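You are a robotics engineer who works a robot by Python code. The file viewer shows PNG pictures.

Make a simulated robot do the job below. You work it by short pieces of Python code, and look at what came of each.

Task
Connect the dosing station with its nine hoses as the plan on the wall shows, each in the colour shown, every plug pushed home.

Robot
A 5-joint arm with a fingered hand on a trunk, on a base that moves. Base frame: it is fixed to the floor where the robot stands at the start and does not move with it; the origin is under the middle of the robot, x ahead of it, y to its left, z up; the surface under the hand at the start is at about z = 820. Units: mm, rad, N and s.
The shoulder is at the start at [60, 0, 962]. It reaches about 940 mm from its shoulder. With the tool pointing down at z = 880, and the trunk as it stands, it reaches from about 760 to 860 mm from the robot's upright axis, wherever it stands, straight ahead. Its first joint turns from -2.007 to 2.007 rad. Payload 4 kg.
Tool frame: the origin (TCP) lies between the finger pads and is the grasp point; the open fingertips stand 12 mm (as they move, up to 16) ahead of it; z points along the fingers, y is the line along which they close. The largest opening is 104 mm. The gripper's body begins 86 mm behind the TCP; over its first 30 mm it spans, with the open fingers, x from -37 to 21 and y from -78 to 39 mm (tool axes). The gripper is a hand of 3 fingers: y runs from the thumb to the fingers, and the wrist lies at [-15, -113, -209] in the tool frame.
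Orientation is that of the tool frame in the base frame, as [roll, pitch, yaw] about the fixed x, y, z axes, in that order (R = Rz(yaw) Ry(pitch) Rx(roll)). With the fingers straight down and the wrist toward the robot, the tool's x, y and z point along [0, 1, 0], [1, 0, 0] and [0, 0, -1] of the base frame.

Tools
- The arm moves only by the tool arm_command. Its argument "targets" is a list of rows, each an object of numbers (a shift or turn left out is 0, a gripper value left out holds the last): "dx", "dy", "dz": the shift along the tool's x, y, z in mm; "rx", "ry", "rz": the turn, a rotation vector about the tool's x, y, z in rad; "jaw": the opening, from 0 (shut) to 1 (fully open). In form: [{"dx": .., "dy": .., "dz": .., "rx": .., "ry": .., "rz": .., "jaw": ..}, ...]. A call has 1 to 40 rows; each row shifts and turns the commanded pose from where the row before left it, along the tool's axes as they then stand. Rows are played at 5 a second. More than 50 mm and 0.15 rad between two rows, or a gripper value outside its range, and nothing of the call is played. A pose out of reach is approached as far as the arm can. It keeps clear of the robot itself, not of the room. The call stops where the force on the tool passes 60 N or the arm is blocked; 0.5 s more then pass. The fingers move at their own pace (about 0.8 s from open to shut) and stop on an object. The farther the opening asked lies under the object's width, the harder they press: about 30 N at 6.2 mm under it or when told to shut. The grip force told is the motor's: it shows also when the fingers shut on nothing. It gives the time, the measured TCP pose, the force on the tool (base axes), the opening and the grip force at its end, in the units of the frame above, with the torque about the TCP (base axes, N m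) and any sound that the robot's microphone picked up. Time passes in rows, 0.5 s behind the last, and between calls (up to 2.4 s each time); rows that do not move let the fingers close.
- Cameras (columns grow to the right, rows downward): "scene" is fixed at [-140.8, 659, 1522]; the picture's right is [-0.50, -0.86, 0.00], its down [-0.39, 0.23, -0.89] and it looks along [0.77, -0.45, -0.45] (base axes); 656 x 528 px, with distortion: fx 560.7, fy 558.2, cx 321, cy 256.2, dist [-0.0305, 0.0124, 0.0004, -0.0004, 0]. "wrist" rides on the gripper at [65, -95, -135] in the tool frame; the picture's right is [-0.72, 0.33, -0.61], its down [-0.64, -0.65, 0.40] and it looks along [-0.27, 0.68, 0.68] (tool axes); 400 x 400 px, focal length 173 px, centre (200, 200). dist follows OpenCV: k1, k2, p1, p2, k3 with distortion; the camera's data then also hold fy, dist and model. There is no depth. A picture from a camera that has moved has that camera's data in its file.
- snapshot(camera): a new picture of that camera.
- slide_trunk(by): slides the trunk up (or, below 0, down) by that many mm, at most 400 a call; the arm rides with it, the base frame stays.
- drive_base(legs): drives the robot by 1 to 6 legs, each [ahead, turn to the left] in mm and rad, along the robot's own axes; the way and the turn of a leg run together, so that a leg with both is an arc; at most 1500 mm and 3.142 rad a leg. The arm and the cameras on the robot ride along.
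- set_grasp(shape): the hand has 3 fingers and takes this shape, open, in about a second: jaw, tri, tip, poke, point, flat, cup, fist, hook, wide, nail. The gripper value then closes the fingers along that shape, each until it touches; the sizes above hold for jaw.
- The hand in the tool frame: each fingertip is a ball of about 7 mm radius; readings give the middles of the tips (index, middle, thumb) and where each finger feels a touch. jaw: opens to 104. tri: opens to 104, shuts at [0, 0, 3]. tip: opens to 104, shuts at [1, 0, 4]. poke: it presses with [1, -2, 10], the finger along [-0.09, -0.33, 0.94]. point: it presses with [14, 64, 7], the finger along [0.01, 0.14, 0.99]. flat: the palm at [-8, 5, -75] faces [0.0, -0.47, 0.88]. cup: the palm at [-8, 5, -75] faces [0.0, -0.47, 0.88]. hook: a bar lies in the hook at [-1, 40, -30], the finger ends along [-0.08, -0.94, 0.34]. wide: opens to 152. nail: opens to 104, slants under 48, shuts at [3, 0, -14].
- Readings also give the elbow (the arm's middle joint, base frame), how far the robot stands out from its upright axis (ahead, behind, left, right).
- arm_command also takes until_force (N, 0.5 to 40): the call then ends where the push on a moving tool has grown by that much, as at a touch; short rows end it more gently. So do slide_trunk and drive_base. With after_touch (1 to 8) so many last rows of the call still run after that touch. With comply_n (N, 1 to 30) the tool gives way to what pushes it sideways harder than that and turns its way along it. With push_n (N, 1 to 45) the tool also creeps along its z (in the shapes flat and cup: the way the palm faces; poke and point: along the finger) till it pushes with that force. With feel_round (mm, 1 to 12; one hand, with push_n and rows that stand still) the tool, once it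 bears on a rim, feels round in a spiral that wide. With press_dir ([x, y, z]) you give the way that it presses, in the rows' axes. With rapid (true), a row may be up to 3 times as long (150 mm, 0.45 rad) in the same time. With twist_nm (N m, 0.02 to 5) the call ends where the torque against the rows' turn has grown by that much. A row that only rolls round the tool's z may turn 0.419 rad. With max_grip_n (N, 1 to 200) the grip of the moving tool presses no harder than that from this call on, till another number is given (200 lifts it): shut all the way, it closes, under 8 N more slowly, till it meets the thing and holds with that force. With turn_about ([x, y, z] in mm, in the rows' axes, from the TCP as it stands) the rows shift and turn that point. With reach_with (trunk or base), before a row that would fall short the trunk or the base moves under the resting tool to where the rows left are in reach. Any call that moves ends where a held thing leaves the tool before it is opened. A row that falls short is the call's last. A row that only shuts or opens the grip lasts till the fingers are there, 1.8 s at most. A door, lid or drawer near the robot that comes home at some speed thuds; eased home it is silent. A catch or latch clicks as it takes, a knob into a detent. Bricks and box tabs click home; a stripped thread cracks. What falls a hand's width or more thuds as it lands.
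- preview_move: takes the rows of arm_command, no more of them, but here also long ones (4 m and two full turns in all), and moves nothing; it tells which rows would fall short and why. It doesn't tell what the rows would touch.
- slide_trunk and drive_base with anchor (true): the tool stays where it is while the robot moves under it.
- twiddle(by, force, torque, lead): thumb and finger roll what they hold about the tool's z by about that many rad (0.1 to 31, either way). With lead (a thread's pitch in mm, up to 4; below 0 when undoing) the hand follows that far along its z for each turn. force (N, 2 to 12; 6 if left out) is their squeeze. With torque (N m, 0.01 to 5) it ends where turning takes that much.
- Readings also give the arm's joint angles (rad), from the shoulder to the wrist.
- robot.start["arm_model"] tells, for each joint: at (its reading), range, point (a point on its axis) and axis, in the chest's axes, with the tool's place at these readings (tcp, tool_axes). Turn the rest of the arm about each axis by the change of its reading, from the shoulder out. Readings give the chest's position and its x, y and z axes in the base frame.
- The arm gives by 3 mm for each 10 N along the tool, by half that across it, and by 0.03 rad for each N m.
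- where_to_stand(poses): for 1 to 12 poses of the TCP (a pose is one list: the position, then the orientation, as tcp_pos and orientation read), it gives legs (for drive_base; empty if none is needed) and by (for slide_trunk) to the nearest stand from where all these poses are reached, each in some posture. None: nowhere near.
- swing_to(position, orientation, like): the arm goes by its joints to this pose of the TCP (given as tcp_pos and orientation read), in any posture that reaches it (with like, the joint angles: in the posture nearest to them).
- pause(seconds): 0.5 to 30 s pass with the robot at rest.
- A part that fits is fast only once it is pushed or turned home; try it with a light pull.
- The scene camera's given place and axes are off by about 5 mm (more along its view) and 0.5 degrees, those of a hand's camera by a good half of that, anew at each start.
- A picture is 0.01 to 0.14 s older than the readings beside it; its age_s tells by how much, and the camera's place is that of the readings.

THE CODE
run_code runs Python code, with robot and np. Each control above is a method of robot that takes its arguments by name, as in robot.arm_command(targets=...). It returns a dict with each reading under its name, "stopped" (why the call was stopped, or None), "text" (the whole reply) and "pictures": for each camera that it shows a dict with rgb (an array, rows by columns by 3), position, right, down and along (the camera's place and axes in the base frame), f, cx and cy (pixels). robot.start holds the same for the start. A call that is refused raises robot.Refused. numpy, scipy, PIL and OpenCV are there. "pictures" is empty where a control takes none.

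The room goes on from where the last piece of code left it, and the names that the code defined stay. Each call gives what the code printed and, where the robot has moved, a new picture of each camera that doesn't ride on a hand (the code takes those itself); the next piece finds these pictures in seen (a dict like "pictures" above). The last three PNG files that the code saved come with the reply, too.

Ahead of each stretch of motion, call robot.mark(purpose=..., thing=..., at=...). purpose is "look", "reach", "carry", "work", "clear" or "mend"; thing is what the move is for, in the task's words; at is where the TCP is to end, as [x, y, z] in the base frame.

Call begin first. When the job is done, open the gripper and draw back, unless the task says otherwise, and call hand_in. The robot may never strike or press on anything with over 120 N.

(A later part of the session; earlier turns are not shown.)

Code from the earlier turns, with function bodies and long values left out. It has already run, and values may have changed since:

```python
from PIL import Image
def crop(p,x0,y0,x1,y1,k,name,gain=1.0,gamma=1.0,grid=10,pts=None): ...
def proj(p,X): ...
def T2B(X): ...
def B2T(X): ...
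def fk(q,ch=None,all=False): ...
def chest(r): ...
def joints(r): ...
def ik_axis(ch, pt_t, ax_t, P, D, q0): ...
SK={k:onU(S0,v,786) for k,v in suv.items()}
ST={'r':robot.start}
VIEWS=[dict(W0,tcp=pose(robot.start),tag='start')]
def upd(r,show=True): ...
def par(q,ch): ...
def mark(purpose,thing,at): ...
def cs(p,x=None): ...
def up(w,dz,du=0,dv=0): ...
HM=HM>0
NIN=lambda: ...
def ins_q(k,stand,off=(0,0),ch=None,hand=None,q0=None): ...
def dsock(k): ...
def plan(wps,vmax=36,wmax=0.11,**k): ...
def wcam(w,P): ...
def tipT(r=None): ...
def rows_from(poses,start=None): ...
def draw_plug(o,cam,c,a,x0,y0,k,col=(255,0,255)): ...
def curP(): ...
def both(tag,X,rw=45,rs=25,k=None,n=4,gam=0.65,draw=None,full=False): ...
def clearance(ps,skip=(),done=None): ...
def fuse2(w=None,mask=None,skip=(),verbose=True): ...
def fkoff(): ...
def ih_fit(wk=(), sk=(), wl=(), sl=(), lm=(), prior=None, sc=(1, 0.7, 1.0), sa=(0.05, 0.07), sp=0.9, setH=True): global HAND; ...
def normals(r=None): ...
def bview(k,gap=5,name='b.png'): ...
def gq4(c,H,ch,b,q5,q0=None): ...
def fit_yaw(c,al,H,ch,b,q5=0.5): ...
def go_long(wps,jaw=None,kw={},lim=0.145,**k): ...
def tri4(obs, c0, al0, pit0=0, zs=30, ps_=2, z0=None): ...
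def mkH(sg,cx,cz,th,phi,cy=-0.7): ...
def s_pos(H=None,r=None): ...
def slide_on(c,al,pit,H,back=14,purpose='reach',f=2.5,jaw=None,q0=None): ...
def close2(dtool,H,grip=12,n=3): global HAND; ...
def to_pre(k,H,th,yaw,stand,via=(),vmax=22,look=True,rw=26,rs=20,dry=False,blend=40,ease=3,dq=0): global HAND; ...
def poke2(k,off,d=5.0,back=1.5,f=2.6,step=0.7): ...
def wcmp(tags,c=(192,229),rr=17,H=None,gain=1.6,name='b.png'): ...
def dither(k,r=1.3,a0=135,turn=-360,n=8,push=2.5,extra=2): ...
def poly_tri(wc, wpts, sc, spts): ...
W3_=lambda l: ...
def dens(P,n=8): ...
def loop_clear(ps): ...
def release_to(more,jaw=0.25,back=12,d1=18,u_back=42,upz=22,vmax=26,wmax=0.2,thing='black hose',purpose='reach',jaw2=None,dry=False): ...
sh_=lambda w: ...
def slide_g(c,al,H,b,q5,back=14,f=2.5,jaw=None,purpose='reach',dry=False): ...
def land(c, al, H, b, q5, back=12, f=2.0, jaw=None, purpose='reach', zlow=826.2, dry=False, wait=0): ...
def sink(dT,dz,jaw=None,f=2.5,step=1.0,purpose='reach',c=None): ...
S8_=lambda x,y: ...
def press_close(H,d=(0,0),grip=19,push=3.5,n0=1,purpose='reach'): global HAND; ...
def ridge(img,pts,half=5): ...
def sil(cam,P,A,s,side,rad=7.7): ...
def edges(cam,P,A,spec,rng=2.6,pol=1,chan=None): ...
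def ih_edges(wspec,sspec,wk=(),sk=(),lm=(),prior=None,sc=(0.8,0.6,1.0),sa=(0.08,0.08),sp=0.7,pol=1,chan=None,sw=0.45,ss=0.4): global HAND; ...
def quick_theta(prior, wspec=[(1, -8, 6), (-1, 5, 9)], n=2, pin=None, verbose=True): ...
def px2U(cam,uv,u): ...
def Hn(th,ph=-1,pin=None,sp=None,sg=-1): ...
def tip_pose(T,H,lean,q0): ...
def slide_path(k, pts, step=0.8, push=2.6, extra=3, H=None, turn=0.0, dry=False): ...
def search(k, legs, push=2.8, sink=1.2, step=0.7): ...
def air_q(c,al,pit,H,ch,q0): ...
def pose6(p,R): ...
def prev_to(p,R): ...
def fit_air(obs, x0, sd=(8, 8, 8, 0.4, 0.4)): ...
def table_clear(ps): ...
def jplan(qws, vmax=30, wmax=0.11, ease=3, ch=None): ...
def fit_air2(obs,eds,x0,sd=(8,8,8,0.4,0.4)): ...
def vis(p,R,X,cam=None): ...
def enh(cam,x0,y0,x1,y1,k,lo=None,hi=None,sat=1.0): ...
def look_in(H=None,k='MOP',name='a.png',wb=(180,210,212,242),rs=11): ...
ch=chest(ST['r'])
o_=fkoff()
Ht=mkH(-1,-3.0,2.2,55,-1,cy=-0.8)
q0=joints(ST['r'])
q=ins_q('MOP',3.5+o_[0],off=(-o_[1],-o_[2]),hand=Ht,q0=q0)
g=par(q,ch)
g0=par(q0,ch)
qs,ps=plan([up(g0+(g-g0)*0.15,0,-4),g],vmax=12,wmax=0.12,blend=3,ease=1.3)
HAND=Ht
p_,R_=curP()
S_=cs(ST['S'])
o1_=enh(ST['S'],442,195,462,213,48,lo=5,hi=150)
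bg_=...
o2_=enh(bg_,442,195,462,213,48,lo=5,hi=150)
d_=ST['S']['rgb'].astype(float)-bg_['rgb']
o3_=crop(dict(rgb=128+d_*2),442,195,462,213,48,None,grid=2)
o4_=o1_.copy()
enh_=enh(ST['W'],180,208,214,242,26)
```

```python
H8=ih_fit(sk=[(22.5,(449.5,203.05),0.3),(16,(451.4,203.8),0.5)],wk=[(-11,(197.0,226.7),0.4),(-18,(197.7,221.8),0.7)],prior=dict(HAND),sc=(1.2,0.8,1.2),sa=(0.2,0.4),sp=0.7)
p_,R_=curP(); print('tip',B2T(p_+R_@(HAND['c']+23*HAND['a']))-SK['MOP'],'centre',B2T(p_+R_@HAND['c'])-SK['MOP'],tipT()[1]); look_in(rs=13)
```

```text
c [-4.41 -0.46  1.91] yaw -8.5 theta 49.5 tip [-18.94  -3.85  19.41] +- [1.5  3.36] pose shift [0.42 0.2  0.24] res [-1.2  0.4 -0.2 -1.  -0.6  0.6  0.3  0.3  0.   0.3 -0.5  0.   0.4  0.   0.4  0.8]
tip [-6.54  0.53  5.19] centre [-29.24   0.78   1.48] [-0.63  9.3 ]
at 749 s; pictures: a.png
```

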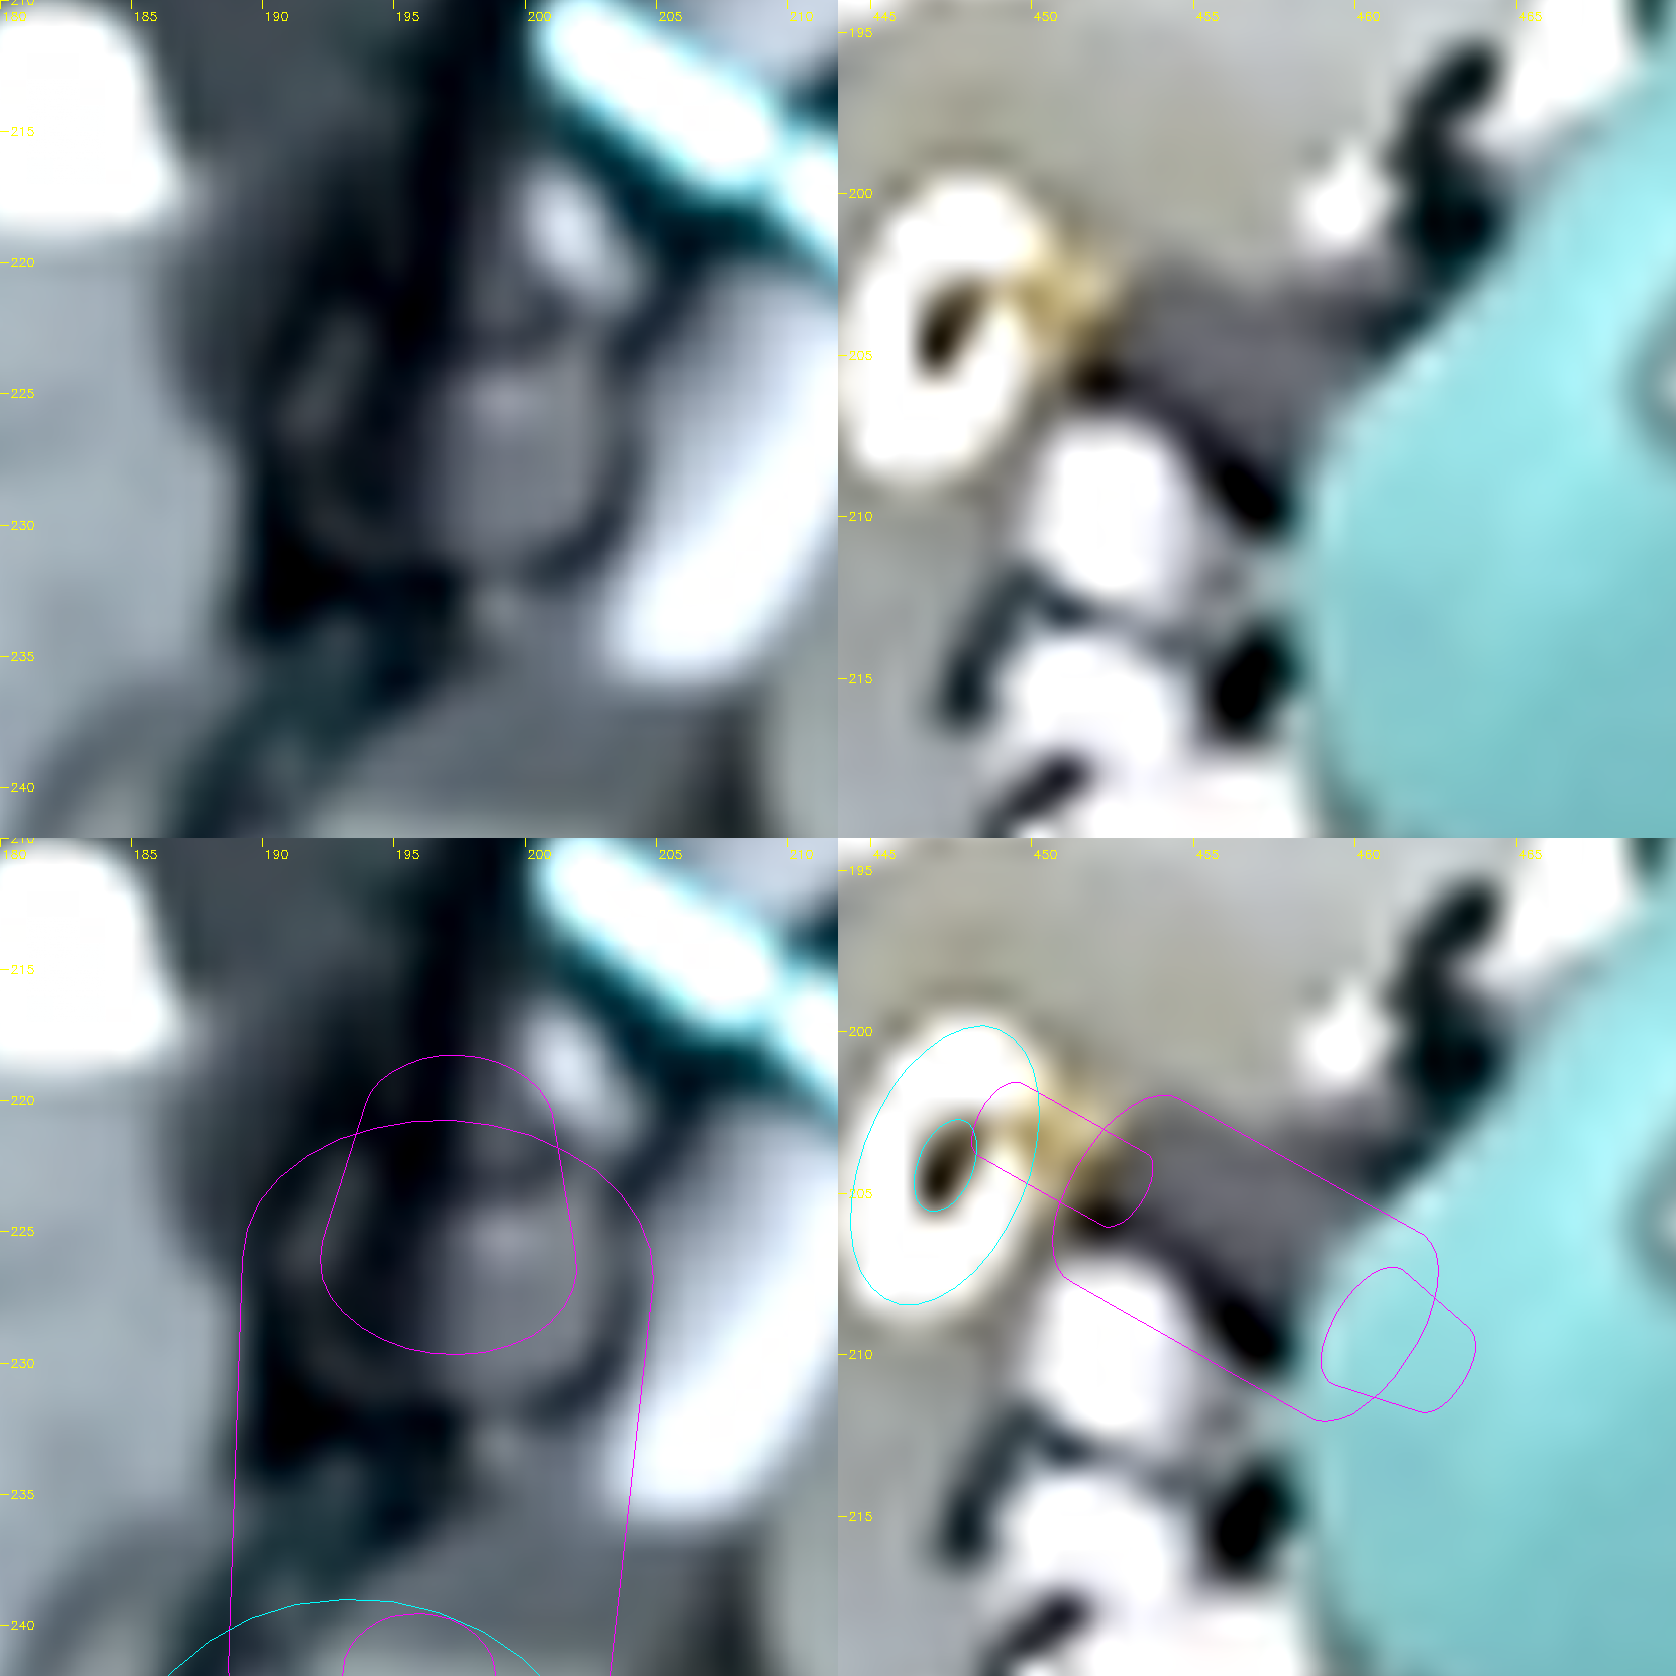

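```python
def tip_to(k,T,turn=1.0,n=4,H=None,purpose='work',f=None,more=0,step=0.8):
    H=H or HAND; p,R=curP(); pt=H['c']+23*H['a']; t0=B2T(p+R@pt)-SK[k]; ch=chest(ST['r']); q=joints(ST['r']); pf,Rf=fk(q,ch); P=pf+Rf@pt; D=Rf@H['a']; dD=(NIN()-R@H['a'])*turn; ps=[]; d=T2B(np.array(T)-t0)
    w=np.minimum(1,np.minimum(np.arange(n)+0.7,n-np.arange(n)-0.3)); fs=np.cumsum(w)/w.sum()
    for fr,ex in [(x,0) for x in fs]+[(1,s) for s in np.arange(step,more+1e-6,step)]:
        Di=D+dD*fr; Di/=np.linalg.norm(Di); q,e=ik_axis(ch,pt,H['a'],P+d*fr+NIN()*ex,Di,q); assert e<0.05; ps.append(fk(q,ch))
    print(q.round(2),clearance(ps[-1:])); mark(purpose,'push the plug into '+k,ps[-1][0]); kw={} if f is None else dict(until_force=f)
    r=upd(robot.arm_command(targets=rows_from(ps,start=(pf,Rf)),**kw)); normals(); return r
def scene_diff(k,n=8,bg=None,name='a.png',H=None,r=9):
    both('at '+k,T2B(SK[k]),n=n); fuse2(mask=HM); H=H or HAND; p_,R_=curP(); S_=cs(ST['S']); c=proj(S_,T2B(SK[k]))[0].round()+[3,1]; b=(c[0]-r,c[1]-r,c[0]+r,c[1]+r); kk=450/r
    o1_=enh(ST['S'],*b,kk,lo=5,hi=150); d_=ST['S']['rgb'].astype(float)-(bg or BG)['rgb']; o3_=crop(dict(rgb=128+d_*2),*b,kk,None,grid=2); o4_=o1_.copy(); draw_plug(o4_,S_,p_+R_@H['c'],R_@H['a'],b[0],b[1],kk); dsock(k)(o4_,S_,b[0],b[1],kk); dsock(k)(o3_,S_,b[0],b[1],kk)
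    W_=wcam(ST['W'],(p_,R_)); cw_=proj(W_,p_+R_@(H['c']-4*H['a']))[0].round(); ow=enh(ST['W'],cw_[0]-18,cw_[1]-18,cw_[0]+18,cw_[1]+18,25); draw_plug(ow,W_,p_+R_@H['c'],R_@H['a'],cw_[0]-18,cw_[1]-18,25)
    Image.fromarray(np.vstack([np.hstack([o1_[:898,:898],o3_[:898,:898]]),np.hstack([o4_[:898,:898],ow[:898,:898]])])).save(name)
    X=p_+R_@(H['c']+23*H['a']); print('tip',B2T(X)-SK[k],'px',proj(S_,X)[0],'hole px',proj(S_,T2B(SK[k]))[0],'dir',tipT()[1])
BG=bg_
r=tip_to('MOP',[-3.2,0,0],turn=0.9,n=3)
scene_diff('MOP',name='b.png')
```

```text
[ 1.66  0.74  1.77  0.07 -2.4 ] {'disp': (16.4, 1)}
t 750.5 stop None tcpT [ 733.84 -399.37 1009.2 ] F_T [-1.35 -0.2   0.3 ] Tq [-0.01  0.   -0.03] w 11.7 gf 10.0 tips [[6.5, 9.8, 4.2], [-10.2, 11.7, 3.8], [-0.5, -14.3, 2.5]] q [ 1.66  0.74  1.77  0.07 -2.39] base [ 105.03 -373.26] 90.8 cz 1239.9 {'touch': [[3.6, 7.7, 0.6], [-9.3, 7.3, 4.7], [-1.4, -7.7, 3.6]], "joints allow a turn about the tool's z of": [0.0, 0.0]}
normals [[-2.9, -2.1, -3.6], [0.9, -4.4, 0.9], [-0.9, 6.6, 1.1]]
fuse ['BASIN', '4'] shift [ 0.56  0.81 -0.45] res/sg [ 0.4 -0.1 -0.6  0.6] vs reading [-0.11  0.95 -0.64] [('4', [4.2, -1.7], 5.4)]
tip [-4.19  0.33 -0.47] px [448.54 204.81] hole px [447.32 204.13] dir [-0.34  0.77]
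at 750 s; pictures: scene, b.png
```

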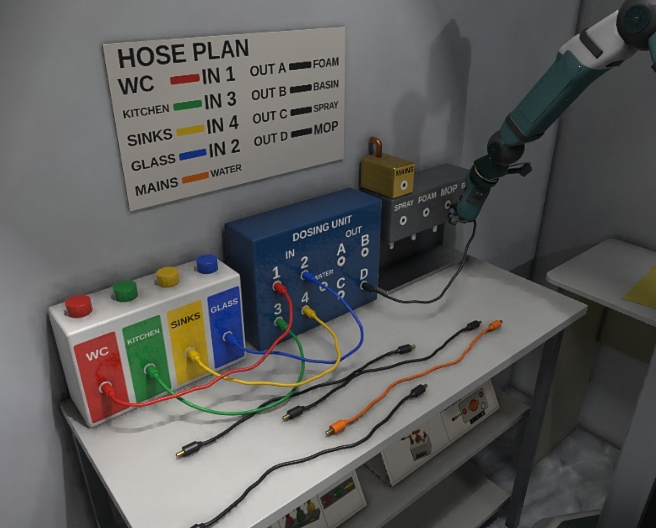

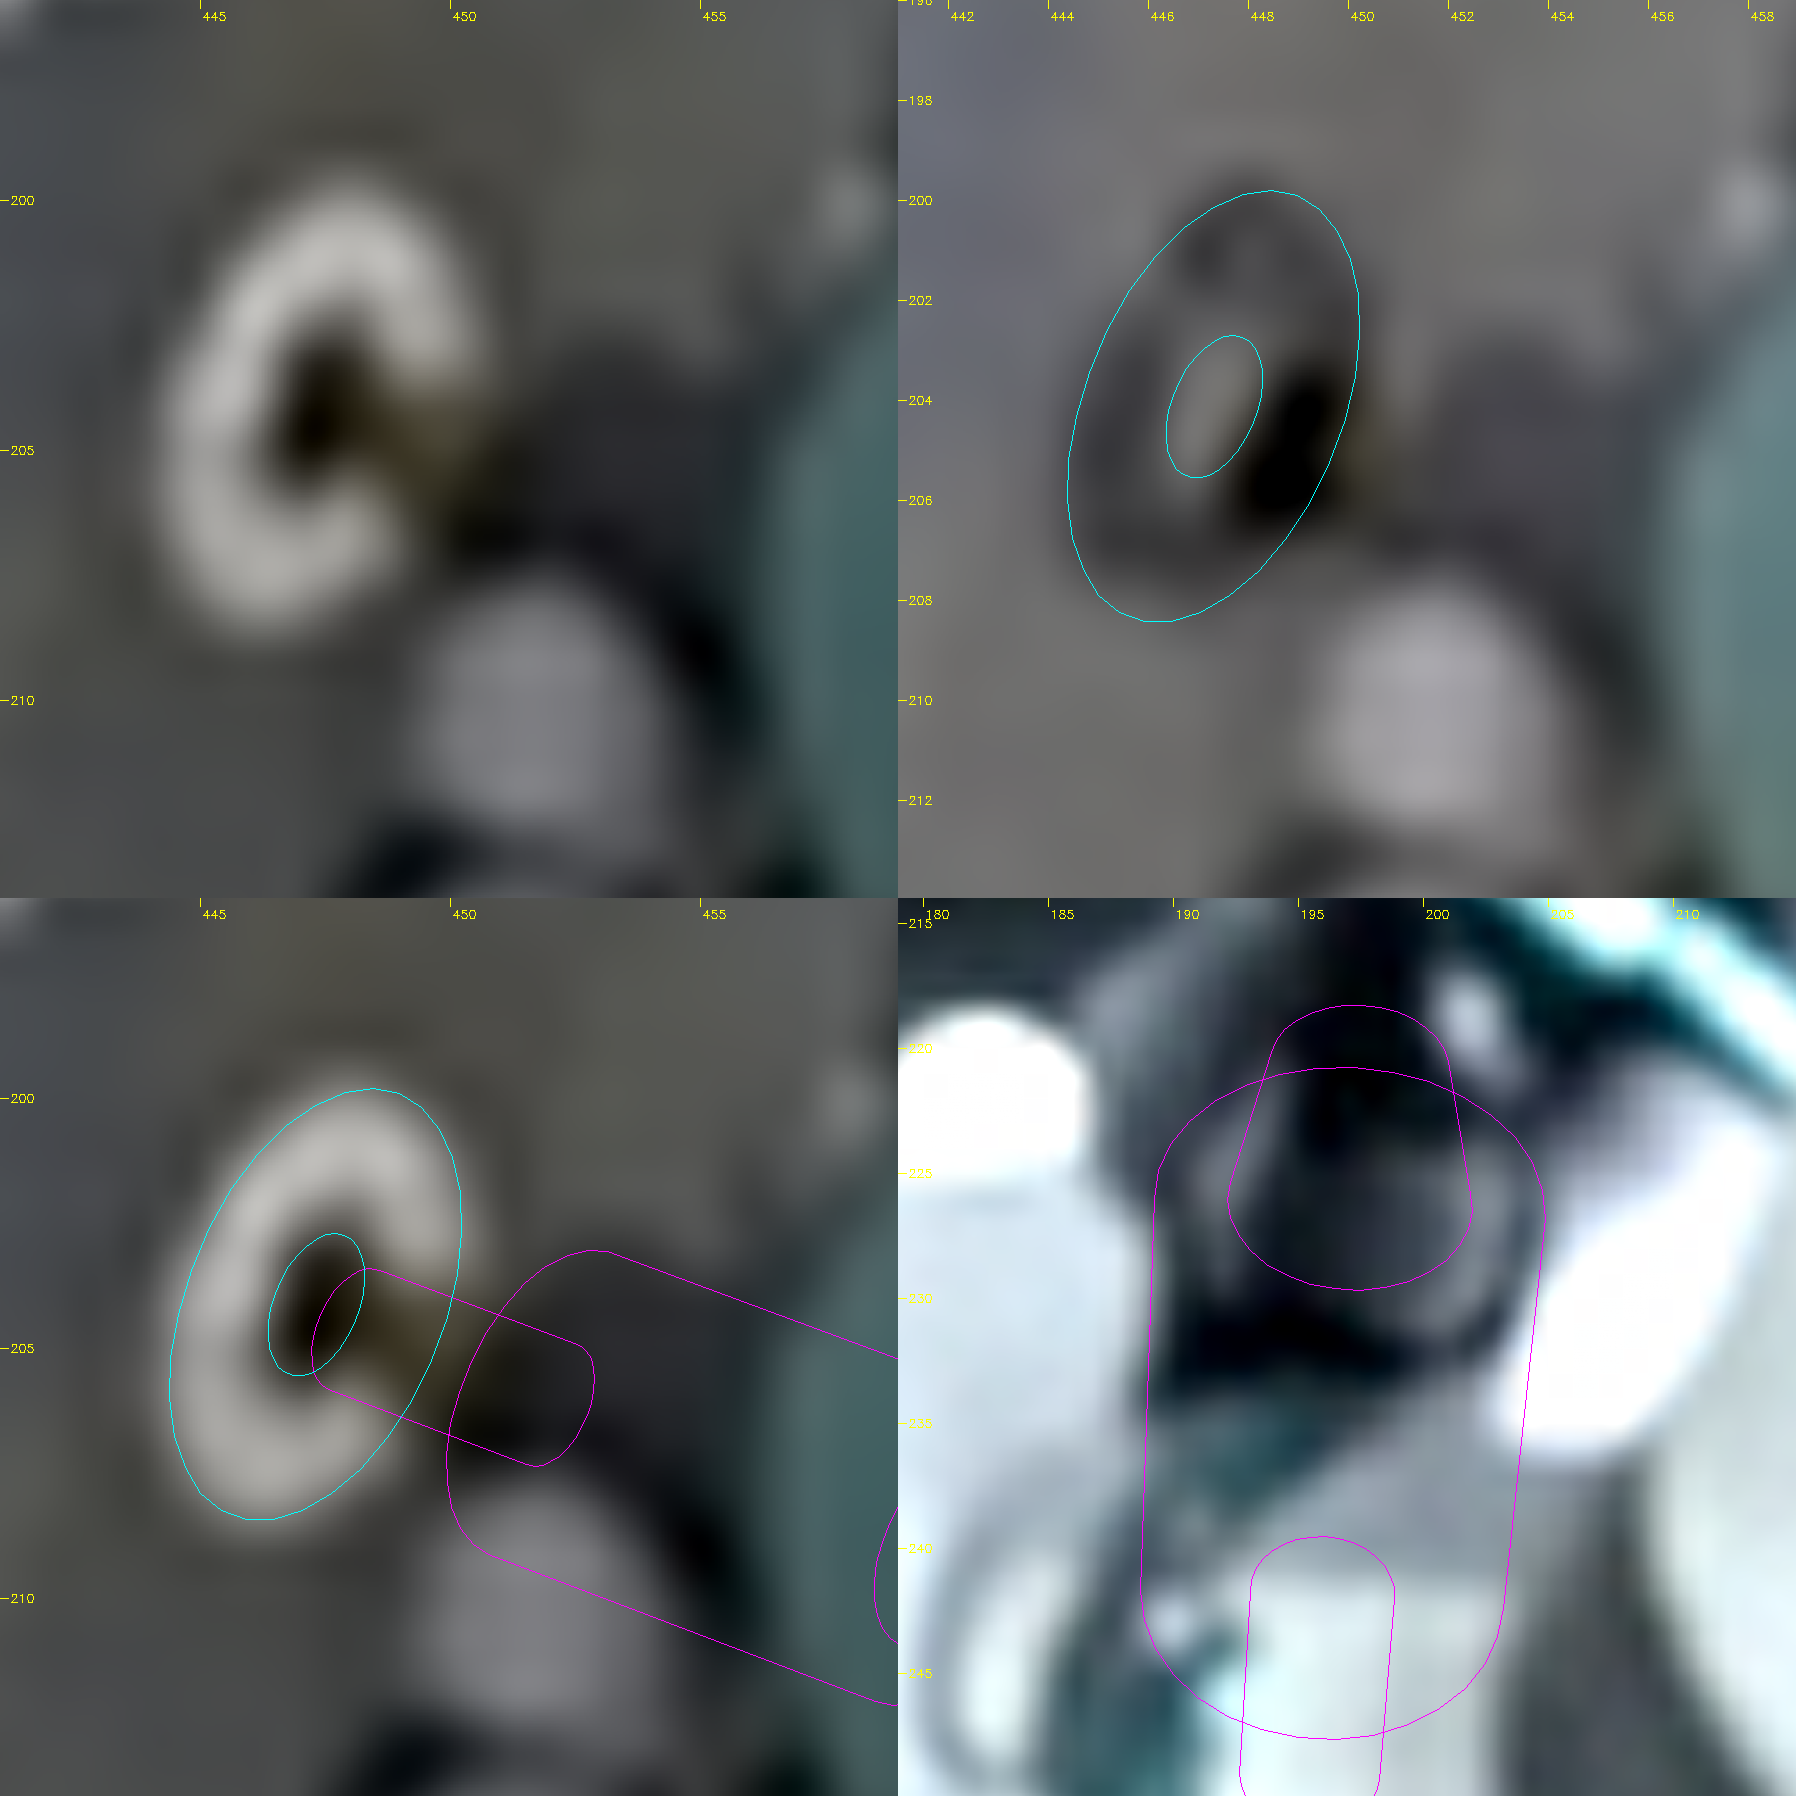

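```python
r=tip_to('MOP',[-2.0,0.6,0.0],turn=0,n=2,f=2.6,more=8.5,step=0.85)
scene_diff('MOP',name='b.png')
```

```text
[ 1.66  0.76  1.73  0.09 -2.39] {'disp': (5.8, 1)}
t 751.9 stop stopped in row 5: the force on the tool changed by as much as was asked; the commanded pose now lies on the row's line, as far along as the tool got tcpT [ 735.32 -399.6  1011.  ] F_T [-1.03  0.56  0.4 ] Tq [-0.02 -0.03  0.  ] w 11.8 gf 9.5 tips [[6.5, 9.8, 4.2], [-10.2, 11.7, 3.8], [-0.5, -14.3, 2.5]] q [ 1.66  0.74  1.76  0.07 -2.39] base [ 105.03 -373.26] 90.8 cz 1239.9 {'touch': [[3.8, 7.3, 0.7], [-7.7, 6.6, 4.5], [-0.8, -7.7, 2.9]], "joints allow a turn about the tool's z of": [0.0, 0.0], 'stopped in row 5': "the force on the tool changed by as much as was asked; the commanded pose now lies on the row's line, as far along as the tool got"}
normals [[-2.7, -2.5, -3.5], [2.5, -5.1, 0.7], [-0.3, 6.6, 0.4]]
fuse ['WATER', 'BASIN'] shift [ 0.92  1.29 -0.39] res/sg [-0.2  1.2  0.4 -0.3] vs reading [ 0.44  1.23 -1.69] [('4', [6.2, -2.4], 5.1)]
tip [-2.16  0.35  0.31] px [447.92 204.29] hole px [447.32 204.13] dir [-0.42  0.81]
at 752 s; pictures: scene, b.png
```

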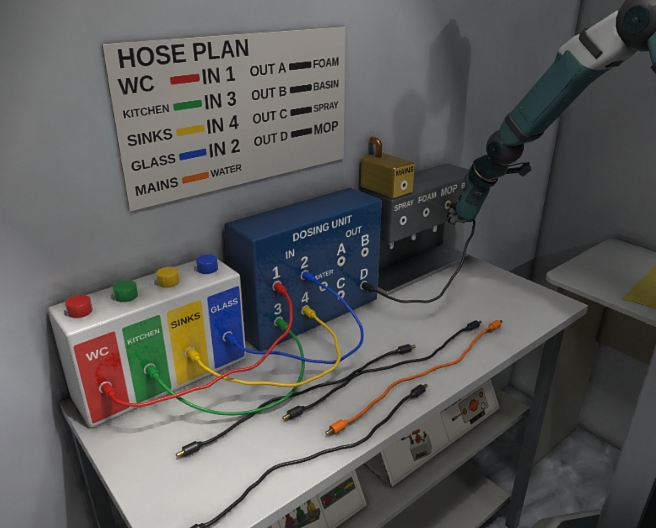

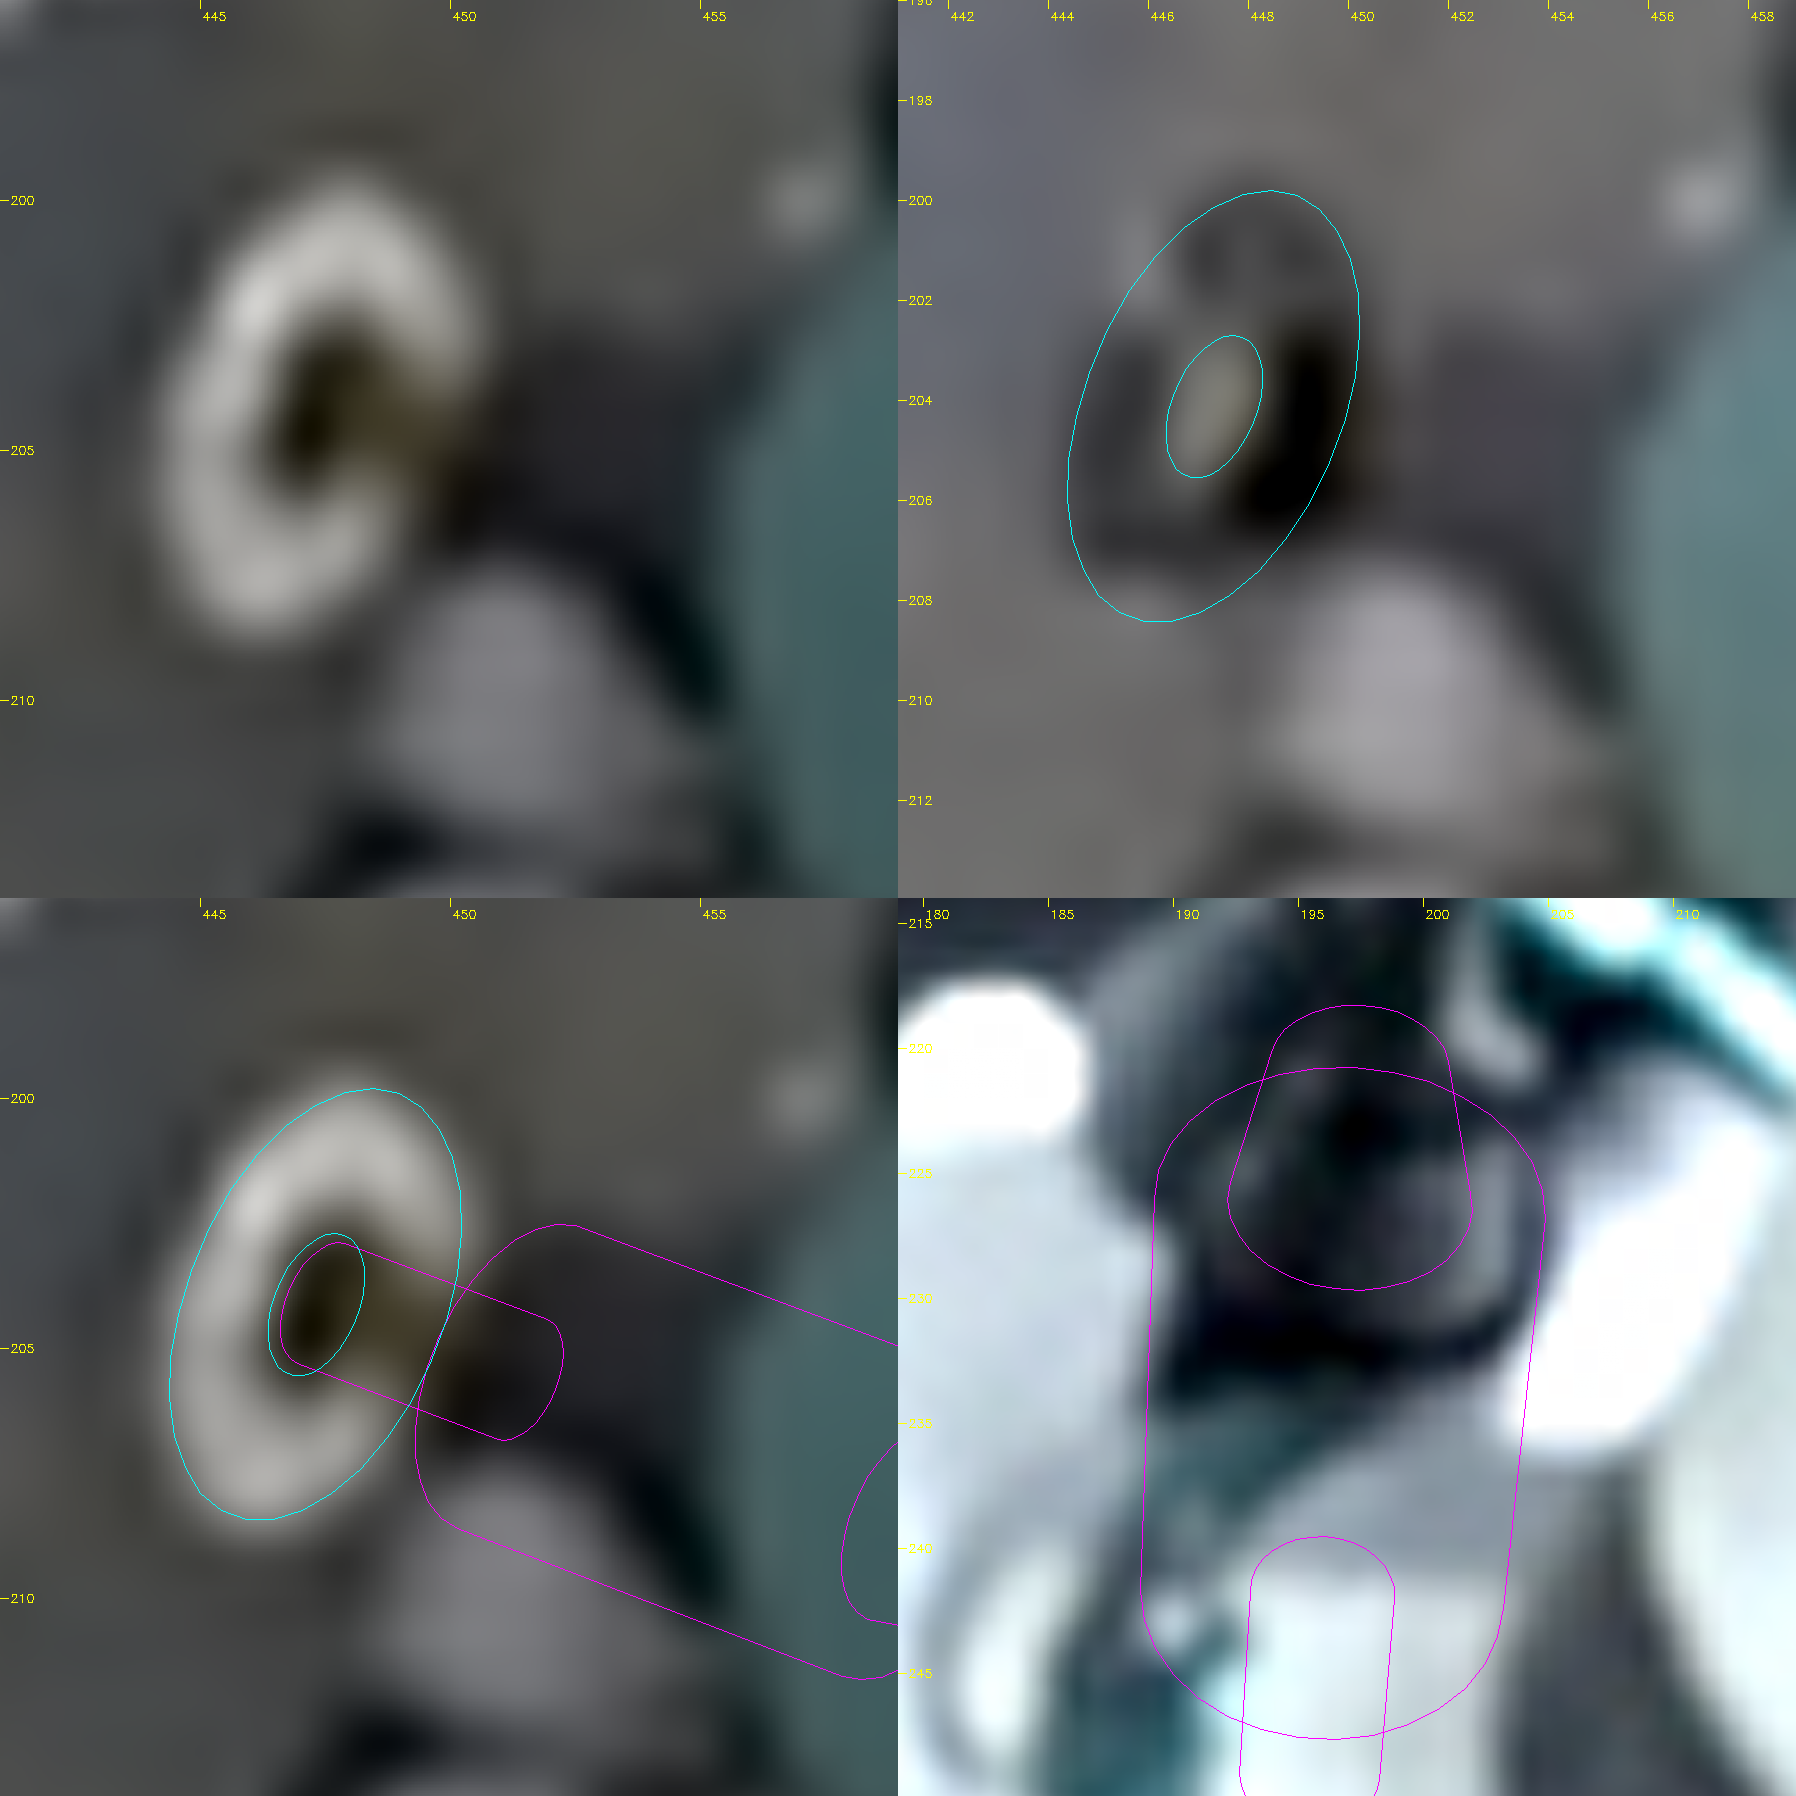

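```python
p_,R_=curP(); cT_=B2T(p_+R_@HAND['c'])+[2.0,-0.3,-0.2]; tT_=SK['MOP']+[0,-2.6,-0.7]; a_=R_.T@T2B(tT_-cT_); a_/=np.linalg.norm(a_); HAND=dict(c=R_.T@(T2B(tT_)-p_)-23*a_,a=a_); print(HAND,tipT()[1])
t_=poke2('MOP',(2.9,0.7),d=6.5,back=1.5,f=2.4,step=0.8)
scene_diff('MOP',name='b.png')
```

```text
{'c': array([-5.57, -0.78,  3.94]), 'a': array([-0.54, -0.18,  0.82])} [-6.94 -1.18]
t 753.8 stop stopped in row 7: the force on the tool changed by as much as was asked; the commanded pose now lies on the row's line, as far along as the tool got tcpT [ 736.81 -397.2  1008.9 ] F_T [-1.37  0.31  0.7 ] Tq [-0.01 -0.03  0.  ] w 9.8 gf 10.3 tips [[5.8, 8.1, 2.9], [-10.9, 12.0, 4.1], [0.9, -12.2, 1.3]] q [ 1.66  0.74  1.76  0.07 -2.39] base [ 105.03 -373.26] 90.8 cz 1239.9 {'touch': [[4.6, 6.9, 0.6], [-7.8, 8.1, 4.1], [-0.1, -6.9, 2.7]], "joints allow a turn about the tool's z of": [0.0, 0.0], 'stopped in row 7': "the force on the tool changed by as much as was asked; the commanded pose now lies on the row's line, as far along as the tool got"}
tip-socket [ 4.02 -1.7  -1.17]
normals [[-1.2, -1.2, -2.3], [3.1, -3.9, 0.0], [-1.0, 5.3, 1.4]]
fuse ['WATER', 'BASIN', '4'] shift [ 0.57  1.15 -0.18] res/sg [ 0.5  1.5  0.3 -0.3 -1.  -0.3] vs reading [0.02 1.81 0.61] [('4', [3.1, -1.6], 5.1)]
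tip [ 1.06  0.44 -0.48] px [446.85 204.23] hole px [447.32 204.13] dir [-6.82 -1.16]
at 754 s; pictures: scene, b.png
```

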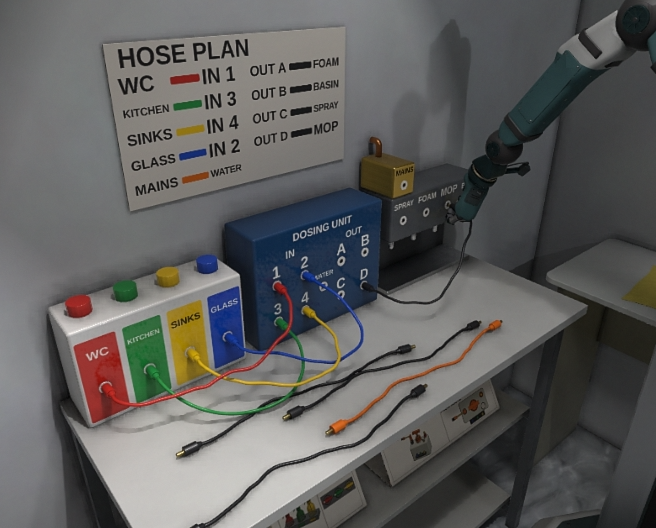

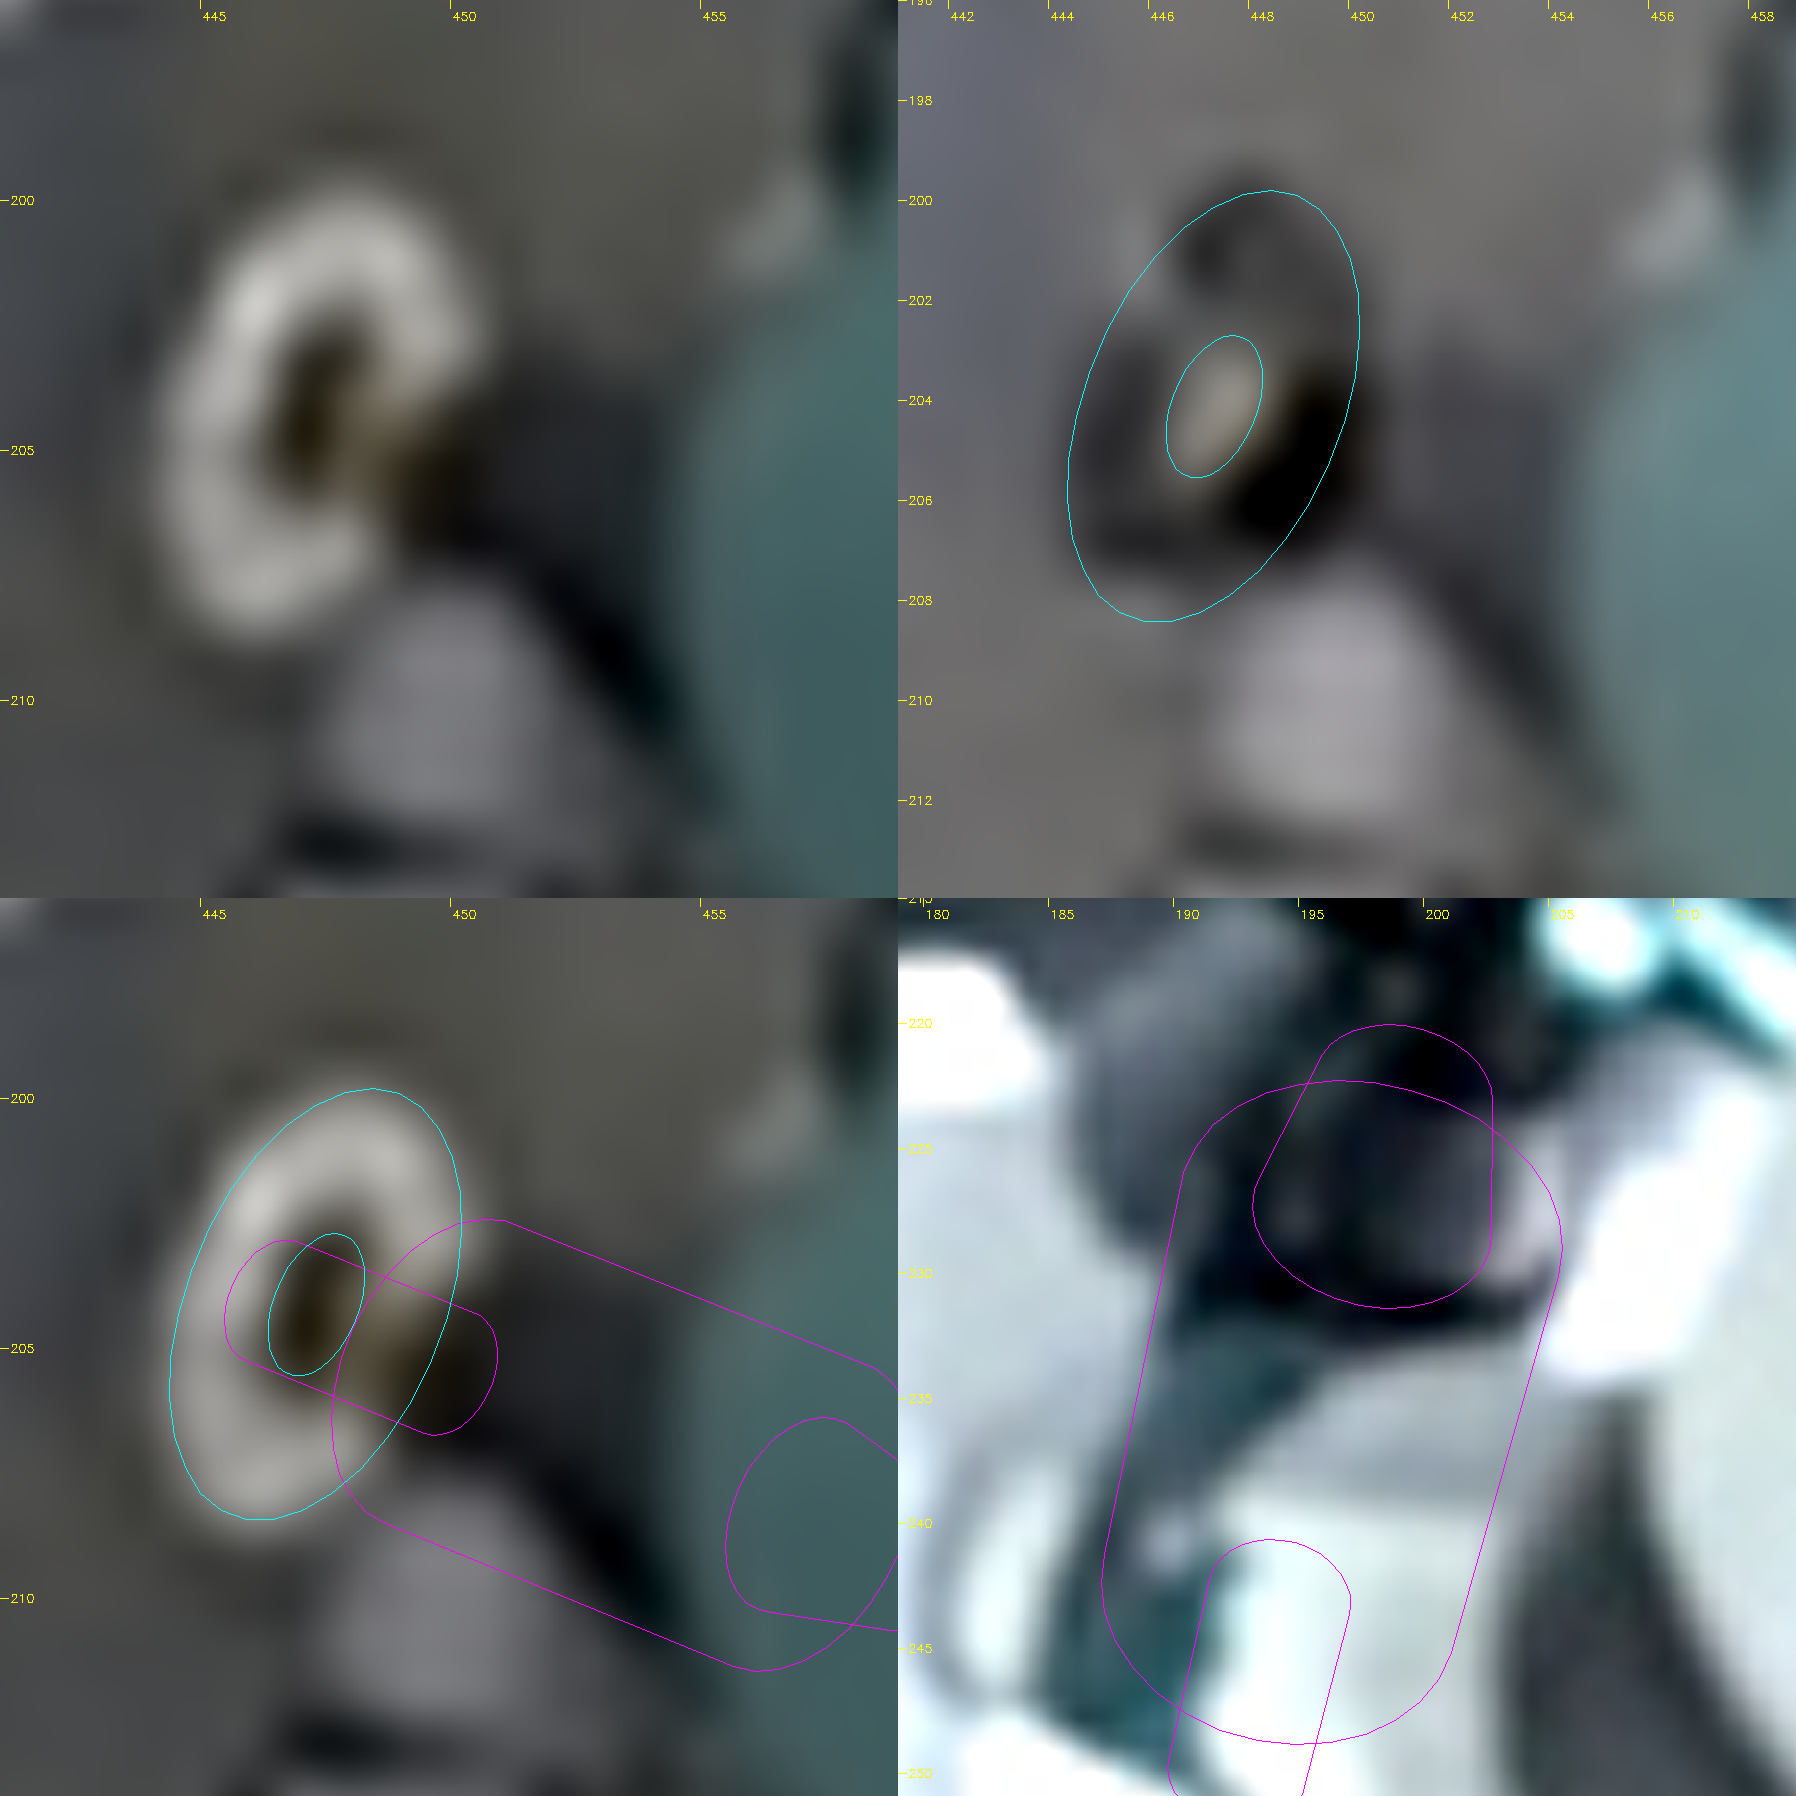

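```python
both('at MOP',T2B(SK['MOP']),n=16); fuse2(mask=HM)
o1_=enh(ST['W'],182,208,216,242,27,lo=5,hi=110); o2_=enh(ST['S'],442,196,460,214,51,lo=0,hi=110,sat=1.8)
Image.fromarray(np.hstack([o1_[:915],o2_[:915]])).save('a.png')
for v in VIEWS[-7:]:
    if 'scene' in v: print(v['read']['t'],v['tag']); print(v['scene']['rgb'][201:209,445:453].mean(2).round().astype(int))
```

```text
fuse ['WATER', 'BASIN', '4'] shift [ 0.56  1.13 -0.24] res/sg [ 0.4  0.9  0.4 -0.3 -0.8 -0. ] vs reading [0.01 1.79 0.56] [('4', [3.1, -1.6], 5.1)]
746.9 in MOP
[[35 36 39 38 36 35 41 36]
 [26 27 24 23 25 27 27 24]
 [27 30 20 19 22 24 24 25]
 [28 29 41 23 19 19 23 42]
 [27 19 41 45 47 49 64 57]
 [24 16 34 44 51 58 58 55]
 [16  5 28 43 49 57 57 54]
 [ 8  4 26 44 47 56 58 54]]
749.4 in MOP
[[ 34  67  99  98  96  52  32  33]
 [ 44 115  89  71  78  53  38  37]
 [ 71 100  38  25  41  34  40  41]
 [ 95  91  15  23  60  38  33  24]
 [ 90  65  14  46  87  46  29  15]
 [ 92  80  54  82  76  34  20   9]
 [ 86  99  98  92  50  25  32  32]
 [ 61  92  84  53  32  32  55  67]]
749.4 in MOP
[[ 33  67  99  99  97  52  32  32]
 [ 45 115  89  71  79  53  38  37]
 [ 71 101  38  25  40  33  40  41]
 [ 95  91  15  23  59  38  33  24]
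 [ 90  65  13  46  87  45  29  16]
 [ 92  81  54  82  76  33  21   9]
 [ 86  98  97  92  49  25  32  33]
 [ 61  91  84  53  32  32  55  68]]
750.5 at MOP
[[ 33  62  98 101  96  54  32  38]
 [ 45 103  88  71  91  69  34  38]
 [ 70  96  37  30  75  71  37  31]
 [ 91  86  15  15  37  40  29  21]
 [ 83  58  11  20  24  28  15  17]
 [ 87  74  49  63  33  16  12  16]
 [ 79  91  87  80  43  14   9  16]
 [ 54  78  71  46  29  28  41  46]]
751.9 at MOP
[[ 30  69 101 100  93  51  32  37]
 [ 43 115  88  70  89  69  33  33]
 [ 67  96  37  24  53  63  30  21]
 [ 88  82  16  20  32  36  17  18]
 [ 82  56  13  29  28  20  14  18]
 [ 85  72  46  62  40  12  11  15]
 [ 76  89  84  79  37  17  22  16]
 [ 58  88  74  46  34  46  57  45]]
753.8 at MOP
[[ 31  67  91  95  95  53  34  39]
 [ 43 111  84  66  89  68  36  37]
 [ 67  94  34  29  78  72  32  26]
 [ 86  80  17  37  58  32  17  19]
 [ 77  53  16  35  27  13  16  19]
 [ 82  68  41  47  20  10  15  18]
 [ 73  82  81  74  27  13  11  13]
 [ 58  85  71  50  43  45  34   9]]
753.8 at MOP
[[ 31  67  91  96  95  53  35  38]
 [ 44 112  84  66  88  69  36  37]
 [ 67  95  35  29  78  73  31  26]
 [ 86  80  17  37  57  32  17  19]
 [ 77  53  15  35  28  14  16  19]
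 [ 81  68  42  47  20  10  15  18]
 [ 73  82  81  74  27  13  11  13]
 [ 58  85  71  50  43  46  34   9]]
at 754 s; pictures: b.png, a.png
```

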